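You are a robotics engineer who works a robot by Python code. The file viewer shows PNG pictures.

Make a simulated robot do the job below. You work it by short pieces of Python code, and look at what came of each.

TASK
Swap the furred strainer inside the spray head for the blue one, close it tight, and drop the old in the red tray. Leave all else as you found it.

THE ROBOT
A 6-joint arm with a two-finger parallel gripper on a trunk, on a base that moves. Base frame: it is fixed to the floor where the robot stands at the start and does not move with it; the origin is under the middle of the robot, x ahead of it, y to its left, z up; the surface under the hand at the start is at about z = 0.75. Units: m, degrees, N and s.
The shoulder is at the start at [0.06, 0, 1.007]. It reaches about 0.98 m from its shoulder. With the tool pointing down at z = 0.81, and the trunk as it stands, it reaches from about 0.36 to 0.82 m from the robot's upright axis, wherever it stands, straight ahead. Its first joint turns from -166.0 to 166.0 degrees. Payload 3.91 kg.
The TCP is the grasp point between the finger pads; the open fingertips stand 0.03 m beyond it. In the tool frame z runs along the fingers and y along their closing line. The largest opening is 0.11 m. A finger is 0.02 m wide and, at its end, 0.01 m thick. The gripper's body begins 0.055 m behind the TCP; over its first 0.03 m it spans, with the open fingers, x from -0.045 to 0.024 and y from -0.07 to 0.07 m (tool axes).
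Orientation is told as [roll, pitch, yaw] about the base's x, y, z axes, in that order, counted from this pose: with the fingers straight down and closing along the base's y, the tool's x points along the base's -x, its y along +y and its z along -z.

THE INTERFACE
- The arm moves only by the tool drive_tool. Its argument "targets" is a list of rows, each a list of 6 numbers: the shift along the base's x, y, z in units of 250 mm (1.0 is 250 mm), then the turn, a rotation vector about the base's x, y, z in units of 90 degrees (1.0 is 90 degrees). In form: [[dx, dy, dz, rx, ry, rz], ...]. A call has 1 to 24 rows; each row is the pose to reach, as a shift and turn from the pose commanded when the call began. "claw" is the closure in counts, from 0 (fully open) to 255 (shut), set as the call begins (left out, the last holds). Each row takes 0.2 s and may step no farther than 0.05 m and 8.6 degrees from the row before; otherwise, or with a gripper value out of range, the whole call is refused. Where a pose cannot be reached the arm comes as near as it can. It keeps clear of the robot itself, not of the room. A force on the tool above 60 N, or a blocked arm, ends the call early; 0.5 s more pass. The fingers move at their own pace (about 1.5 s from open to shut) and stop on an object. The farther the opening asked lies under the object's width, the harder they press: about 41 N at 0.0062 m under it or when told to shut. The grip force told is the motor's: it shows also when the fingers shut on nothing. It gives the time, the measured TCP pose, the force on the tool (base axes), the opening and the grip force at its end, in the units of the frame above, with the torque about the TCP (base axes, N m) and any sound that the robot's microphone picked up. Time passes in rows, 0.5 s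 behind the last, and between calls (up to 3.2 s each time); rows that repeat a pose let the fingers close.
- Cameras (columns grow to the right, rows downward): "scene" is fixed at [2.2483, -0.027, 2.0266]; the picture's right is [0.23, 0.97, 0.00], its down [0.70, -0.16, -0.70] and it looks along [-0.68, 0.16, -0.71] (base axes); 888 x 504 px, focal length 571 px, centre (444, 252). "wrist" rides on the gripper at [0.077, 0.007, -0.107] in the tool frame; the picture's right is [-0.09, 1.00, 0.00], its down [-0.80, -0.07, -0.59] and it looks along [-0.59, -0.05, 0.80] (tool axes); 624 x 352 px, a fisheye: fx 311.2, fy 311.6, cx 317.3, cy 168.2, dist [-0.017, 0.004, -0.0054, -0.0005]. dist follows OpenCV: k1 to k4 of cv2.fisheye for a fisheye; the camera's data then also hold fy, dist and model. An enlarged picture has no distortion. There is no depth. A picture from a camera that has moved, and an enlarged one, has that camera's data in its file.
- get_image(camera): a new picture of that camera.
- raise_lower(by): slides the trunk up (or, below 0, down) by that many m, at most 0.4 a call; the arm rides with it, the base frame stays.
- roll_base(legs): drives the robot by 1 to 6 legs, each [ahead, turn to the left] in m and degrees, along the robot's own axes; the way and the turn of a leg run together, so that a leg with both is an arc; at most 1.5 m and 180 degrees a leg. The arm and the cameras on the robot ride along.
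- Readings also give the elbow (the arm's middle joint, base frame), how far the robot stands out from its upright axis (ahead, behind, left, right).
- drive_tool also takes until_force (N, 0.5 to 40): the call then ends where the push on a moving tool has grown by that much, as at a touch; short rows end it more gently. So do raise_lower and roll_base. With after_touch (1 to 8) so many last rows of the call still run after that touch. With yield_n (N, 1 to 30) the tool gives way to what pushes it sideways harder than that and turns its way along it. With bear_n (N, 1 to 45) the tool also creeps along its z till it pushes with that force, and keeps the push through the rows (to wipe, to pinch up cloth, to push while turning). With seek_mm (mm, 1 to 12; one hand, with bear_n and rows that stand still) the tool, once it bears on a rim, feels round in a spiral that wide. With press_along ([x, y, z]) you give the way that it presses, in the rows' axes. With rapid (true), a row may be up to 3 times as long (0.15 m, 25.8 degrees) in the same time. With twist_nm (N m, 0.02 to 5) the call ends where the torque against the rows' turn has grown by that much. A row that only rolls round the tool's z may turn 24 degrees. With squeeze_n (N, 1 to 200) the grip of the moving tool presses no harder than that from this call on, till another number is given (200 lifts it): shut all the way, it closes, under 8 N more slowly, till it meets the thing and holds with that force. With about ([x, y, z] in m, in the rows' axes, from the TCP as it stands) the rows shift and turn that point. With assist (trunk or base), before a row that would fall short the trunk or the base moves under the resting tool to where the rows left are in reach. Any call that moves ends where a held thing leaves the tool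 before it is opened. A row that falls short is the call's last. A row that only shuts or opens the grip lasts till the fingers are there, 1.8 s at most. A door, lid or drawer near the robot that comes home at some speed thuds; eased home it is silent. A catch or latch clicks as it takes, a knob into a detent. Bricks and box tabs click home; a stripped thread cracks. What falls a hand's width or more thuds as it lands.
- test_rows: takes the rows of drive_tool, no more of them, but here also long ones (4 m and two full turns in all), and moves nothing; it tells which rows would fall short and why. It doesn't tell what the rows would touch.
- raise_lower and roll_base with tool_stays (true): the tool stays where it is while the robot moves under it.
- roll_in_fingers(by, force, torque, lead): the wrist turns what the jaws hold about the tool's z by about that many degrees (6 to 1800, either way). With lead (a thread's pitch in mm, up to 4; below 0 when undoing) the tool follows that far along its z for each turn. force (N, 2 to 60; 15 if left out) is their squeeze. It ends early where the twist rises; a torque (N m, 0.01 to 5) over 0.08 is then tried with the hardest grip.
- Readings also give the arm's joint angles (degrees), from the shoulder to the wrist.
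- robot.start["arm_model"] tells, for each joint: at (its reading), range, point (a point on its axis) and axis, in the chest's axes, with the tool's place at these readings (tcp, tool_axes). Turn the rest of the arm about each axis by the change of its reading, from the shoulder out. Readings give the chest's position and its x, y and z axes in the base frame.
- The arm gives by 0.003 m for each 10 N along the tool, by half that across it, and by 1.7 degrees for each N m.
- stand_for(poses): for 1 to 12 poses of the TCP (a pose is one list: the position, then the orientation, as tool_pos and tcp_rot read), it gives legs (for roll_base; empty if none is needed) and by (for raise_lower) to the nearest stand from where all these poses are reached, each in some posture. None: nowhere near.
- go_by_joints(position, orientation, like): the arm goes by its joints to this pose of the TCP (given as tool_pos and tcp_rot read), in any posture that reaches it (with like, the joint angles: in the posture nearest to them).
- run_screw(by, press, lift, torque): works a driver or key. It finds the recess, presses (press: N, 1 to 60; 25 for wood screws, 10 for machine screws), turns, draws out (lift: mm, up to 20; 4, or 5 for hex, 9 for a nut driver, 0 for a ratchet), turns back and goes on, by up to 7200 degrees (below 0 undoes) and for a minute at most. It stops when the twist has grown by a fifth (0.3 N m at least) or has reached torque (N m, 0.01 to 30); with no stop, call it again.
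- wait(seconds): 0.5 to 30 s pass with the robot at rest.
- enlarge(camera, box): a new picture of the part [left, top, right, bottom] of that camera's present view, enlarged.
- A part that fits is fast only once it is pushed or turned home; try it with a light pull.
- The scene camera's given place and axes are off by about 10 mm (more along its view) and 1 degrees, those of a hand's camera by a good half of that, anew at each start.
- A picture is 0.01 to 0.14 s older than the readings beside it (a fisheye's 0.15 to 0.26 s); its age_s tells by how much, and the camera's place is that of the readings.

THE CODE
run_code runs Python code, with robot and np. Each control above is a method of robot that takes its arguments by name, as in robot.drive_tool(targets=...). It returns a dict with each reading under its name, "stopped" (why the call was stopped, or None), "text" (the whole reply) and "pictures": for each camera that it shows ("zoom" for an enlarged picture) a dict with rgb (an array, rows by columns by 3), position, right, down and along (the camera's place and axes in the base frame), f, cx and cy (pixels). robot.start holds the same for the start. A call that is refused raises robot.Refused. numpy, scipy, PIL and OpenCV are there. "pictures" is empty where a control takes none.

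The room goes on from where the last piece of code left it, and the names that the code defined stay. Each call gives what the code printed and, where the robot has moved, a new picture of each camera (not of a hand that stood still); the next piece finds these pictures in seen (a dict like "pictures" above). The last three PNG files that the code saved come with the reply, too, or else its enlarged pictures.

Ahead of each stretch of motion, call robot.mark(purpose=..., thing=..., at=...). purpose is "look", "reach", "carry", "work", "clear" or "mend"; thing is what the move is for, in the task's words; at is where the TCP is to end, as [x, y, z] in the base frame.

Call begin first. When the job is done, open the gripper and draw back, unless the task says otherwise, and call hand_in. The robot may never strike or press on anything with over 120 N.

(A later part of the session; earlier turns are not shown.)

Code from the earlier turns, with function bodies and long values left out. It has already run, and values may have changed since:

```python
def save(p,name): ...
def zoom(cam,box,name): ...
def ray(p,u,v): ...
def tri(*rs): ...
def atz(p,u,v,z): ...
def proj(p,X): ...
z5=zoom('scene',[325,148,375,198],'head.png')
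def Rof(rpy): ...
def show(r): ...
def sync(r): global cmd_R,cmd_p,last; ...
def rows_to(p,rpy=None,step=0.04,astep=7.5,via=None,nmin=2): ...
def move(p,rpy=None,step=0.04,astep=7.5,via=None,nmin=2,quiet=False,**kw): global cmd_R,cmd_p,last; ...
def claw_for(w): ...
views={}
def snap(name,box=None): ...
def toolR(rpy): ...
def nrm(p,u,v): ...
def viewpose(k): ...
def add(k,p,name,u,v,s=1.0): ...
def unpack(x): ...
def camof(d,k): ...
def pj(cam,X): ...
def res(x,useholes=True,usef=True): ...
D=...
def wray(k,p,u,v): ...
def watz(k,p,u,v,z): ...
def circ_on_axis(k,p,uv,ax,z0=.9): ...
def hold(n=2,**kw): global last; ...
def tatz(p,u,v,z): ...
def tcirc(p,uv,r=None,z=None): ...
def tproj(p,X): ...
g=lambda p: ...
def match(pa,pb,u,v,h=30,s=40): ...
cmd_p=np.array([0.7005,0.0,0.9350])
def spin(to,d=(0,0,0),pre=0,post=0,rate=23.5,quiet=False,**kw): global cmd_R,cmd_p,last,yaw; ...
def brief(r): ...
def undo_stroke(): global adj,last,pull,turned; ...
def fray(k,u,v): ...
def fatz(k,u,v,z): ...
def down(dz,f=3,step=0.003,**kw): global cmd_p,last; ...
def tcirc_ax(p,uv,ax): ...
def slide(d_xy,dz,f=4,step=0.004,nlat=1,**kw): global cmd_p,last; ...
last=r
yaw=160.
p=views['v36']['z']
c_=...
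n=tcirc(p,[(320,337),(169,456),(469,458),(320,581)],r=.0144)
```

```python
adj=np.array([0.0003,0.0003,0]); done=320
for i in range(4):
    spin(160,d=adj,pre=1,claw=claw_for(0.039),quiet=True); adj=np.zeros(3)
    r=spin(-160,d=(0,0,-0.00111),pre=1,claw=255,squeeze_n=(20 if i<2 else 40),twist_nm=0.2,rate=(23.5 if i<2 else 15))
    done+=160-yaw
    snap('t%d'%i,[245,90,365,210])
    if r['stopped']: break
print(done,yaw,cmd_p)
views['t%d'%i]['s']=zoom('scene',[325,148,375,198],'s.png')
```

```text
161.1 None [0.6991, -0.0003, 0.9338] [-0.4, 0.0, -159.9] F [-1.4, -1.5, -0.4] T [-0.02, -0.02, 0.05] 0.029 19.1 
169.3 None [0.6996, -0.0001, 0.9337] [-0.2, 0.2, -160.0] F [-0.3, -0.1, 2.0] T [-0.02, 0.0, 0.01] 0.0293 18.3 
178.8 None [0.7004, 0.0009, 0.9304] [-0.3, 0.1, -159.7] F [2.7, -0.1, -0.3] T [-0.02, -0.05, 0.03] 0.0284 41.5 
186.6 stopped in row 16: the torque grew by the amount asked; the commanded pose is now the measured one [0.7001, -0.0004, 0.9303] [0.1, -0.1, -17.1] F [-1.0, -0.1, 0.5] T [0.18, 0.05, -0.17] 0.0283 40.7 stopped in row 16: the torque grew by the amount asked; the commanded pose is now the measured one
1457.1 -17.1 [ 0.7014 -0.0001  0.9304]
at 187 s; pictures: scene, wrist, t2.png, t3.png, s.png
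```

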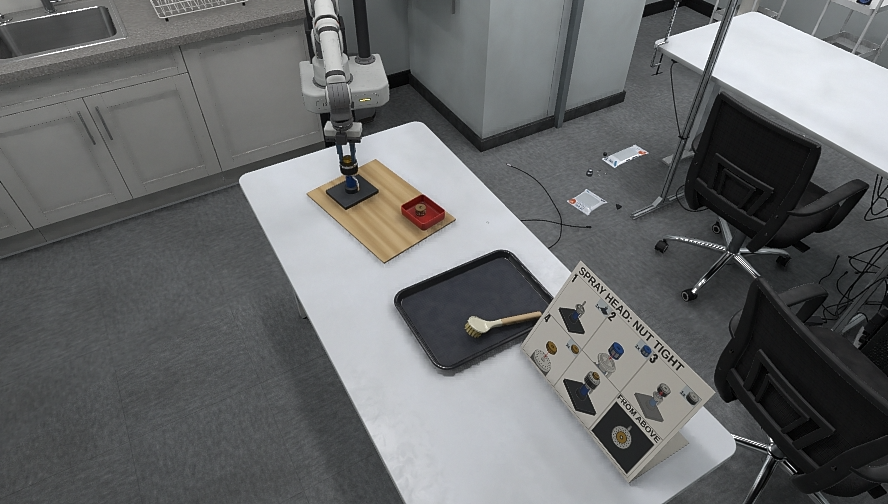

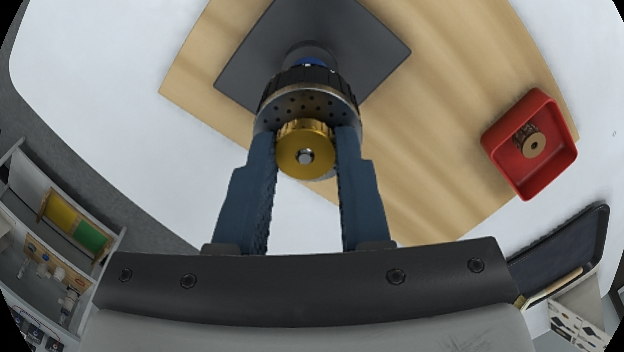

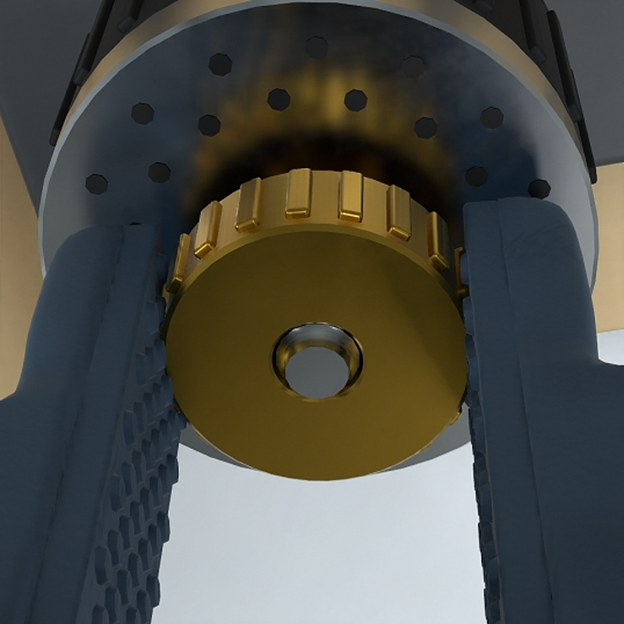

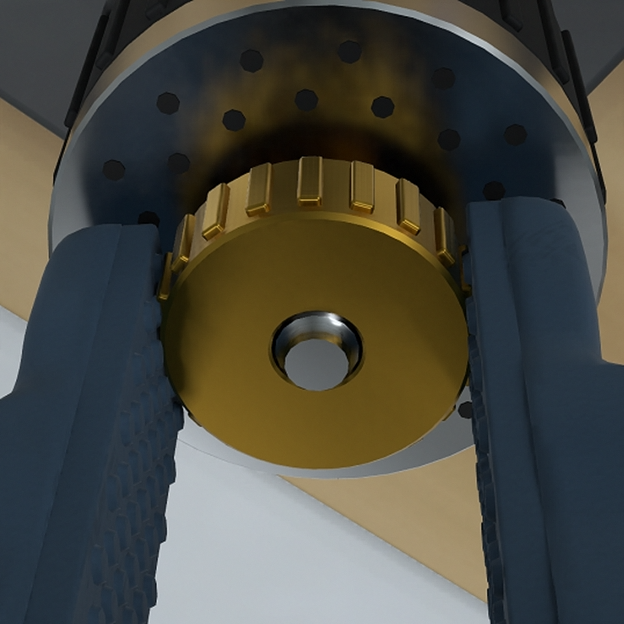

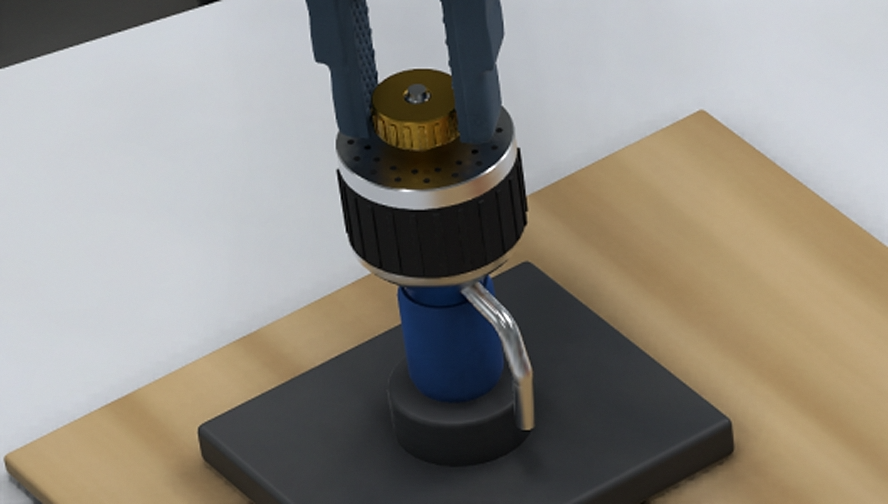

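```python
sync(last)
r=robot.drive_tool(targets=[[0,0,0,0,0,-1.2*k/90] for k in range(1,21)],twist_nm=0.55); last=r; print(r['text'])
snap('v40',[245,90,365,210]); views['v40']['s']=zoom('scene',[325,148,375,198],'s.png')
```

```text
t: 188.8
tool_pos: [0.6999, -0.0004, 0.9303]
tcp_rot: [0.0, -0.3, -20.8]
force: [-0.5, -0.3, 0.9]
wrist_torque: [-0.11, -0.05, 0.03]
opening: 0.0283
grasp_force: 40.5
joint angles: [0.0, 42.0, 0.0, 76.4, -0.1, 61.3, 20.9]
elbow: [0.3572, -0.0001, 1.2804]
joints allow a turn about the tool's z of: [150.0, -190.0]
trunk travel left (down, up): [-0.432, 0.178]
robot x, y, heading: [0.0003, -0.0023, -0.1]
stands out: [0.748, 0.26, 0.263, 0.263]
chest position: [-0.0009, -0.0006, 1.0071]
chest axes: [[1.0, 0.0, -0.0001], [0.0, 1.0, 0.0], [0.0001, 0.0, 1.0]]
stopped in row 5: the torque grew by the amount asked; the commanded pose is now the measured one
at 189 s; pictures: scene, wrist, v40.png, s.png
```

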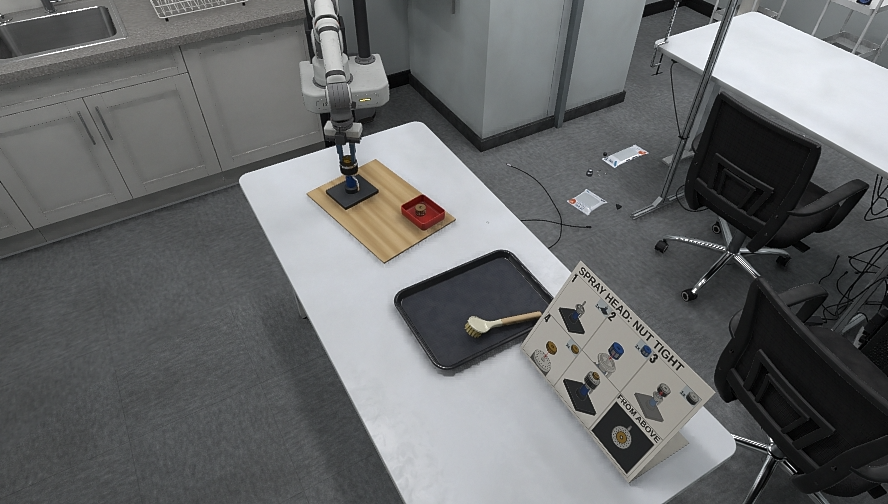

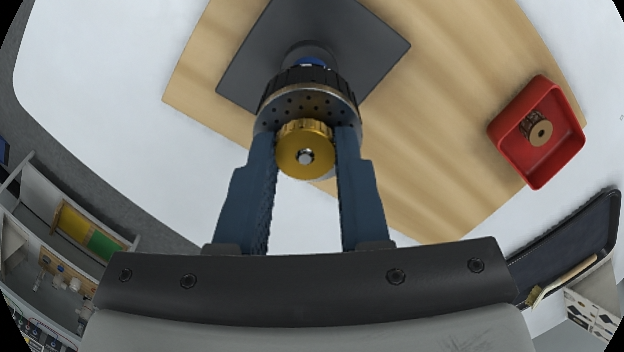

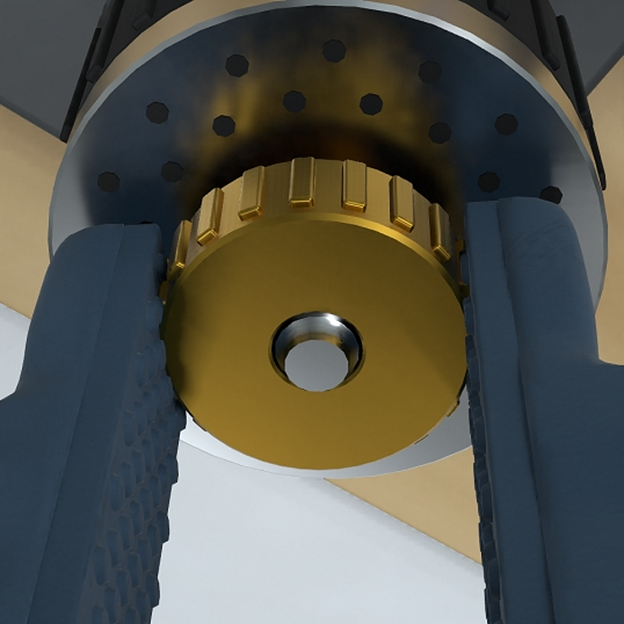

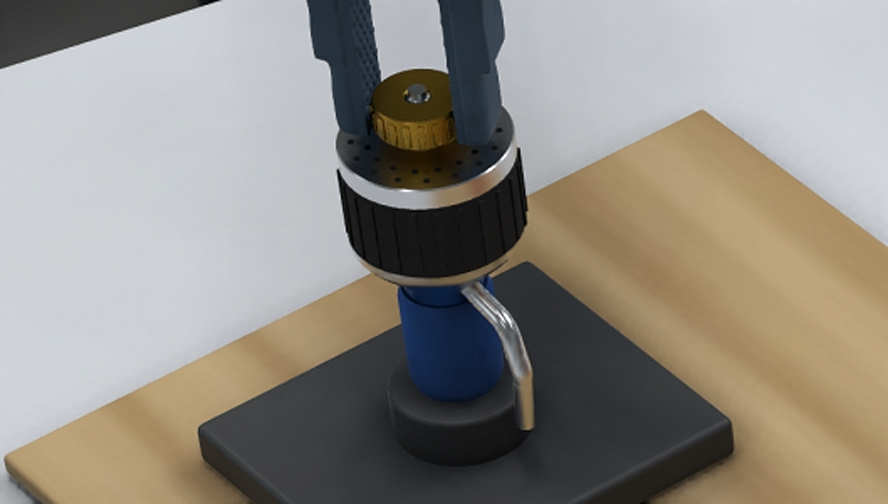

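```python
sync(last)
robot.mark(purpose='clear',thing='nut of the spray head',at=[0.6,0.04,1.05])
r=robot.drive_tool(targets=[[0]*6],claw=0); last=r; brief(r)
r=move([0.6,0.04,1.05],[0,0,0],via=[[0.7,-0.0004,0.975],[0.68,0.008,1.015]],quiet=True); brief(r)
zf=zoom('scene',[325,148,375,198],'s.png')
zoom('scene',[300,145,470,265],'s2.png')
zoom('wrist',[200,90,480,270],'w.png')
print([match(z5,zf,u,v,h=25,s=12) for u,v in [(416,95),(420,135),(205,432),(725,420),(700,115)]])
```

```text
190.2 None [0.6996, -0.0, 0.9301] [0.0, -0.2, -20.8] F [-0.2, -0.3, 0.1] T [-0.04, 0.0, -0.02] 0.11 0.1 mean force: [-0.29, -0.05, 0.14]
192.2 None [0.6, 0.0409, 1.0494] [0.1, 0.0, 0.1] F [0.2, 0.2, -0.6] T [0.01, -0.04, -0.01] 0.11 0.2 
[(1, 0, 0.92), (3, 1, 0.93), (1, 0, 1.0), (1, 1, 1.0), (0, 0, 1.0)]
at 192 s; pictures: scene, wrist, s.png, s2.png, w.png
```

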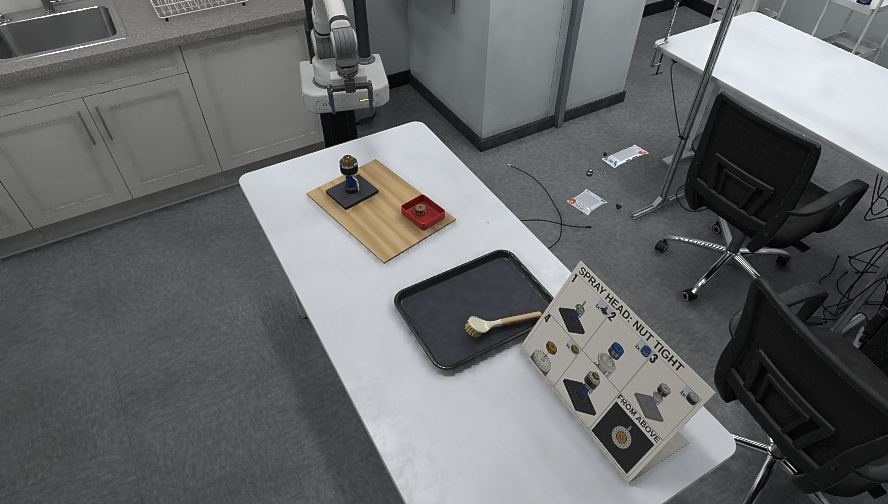

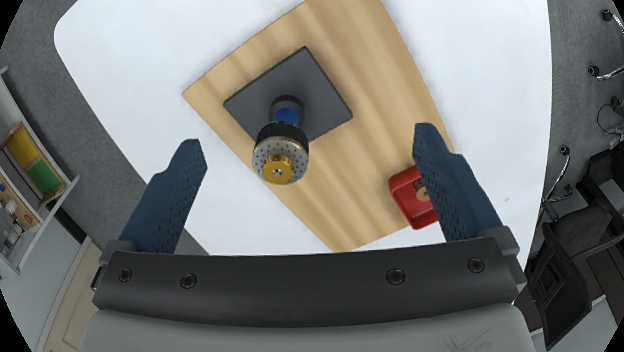

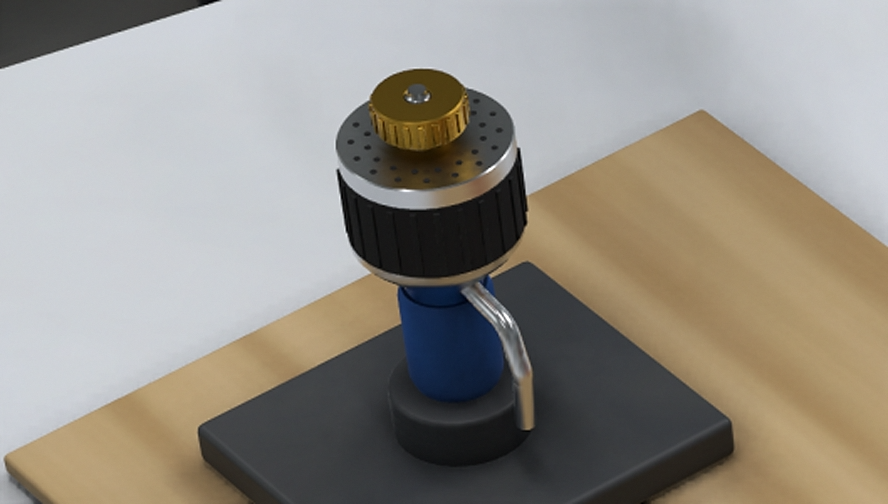

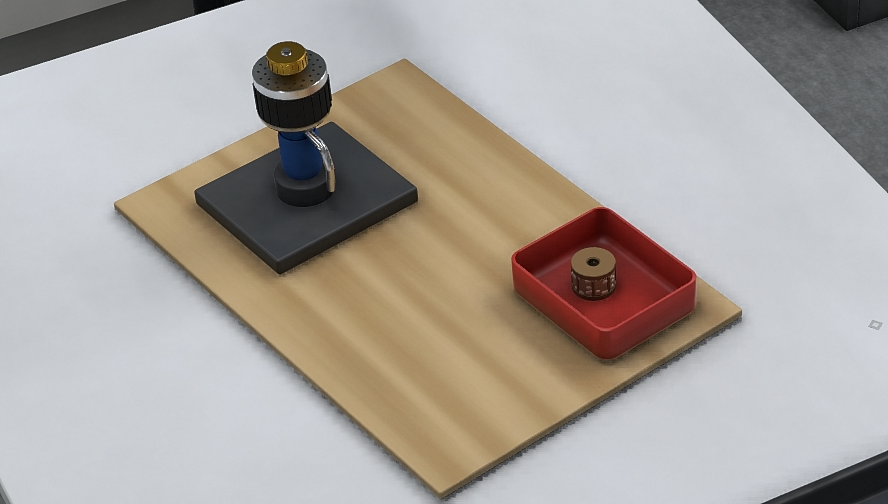

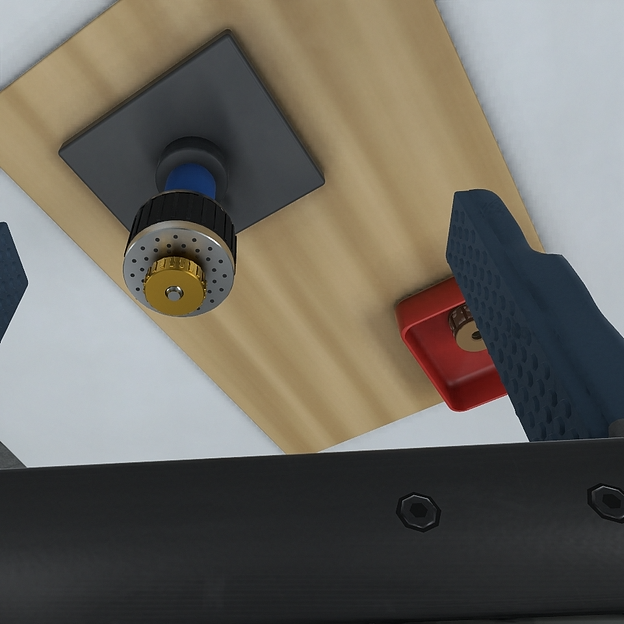

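Request:
hand_in()

```text
Handed in.
```

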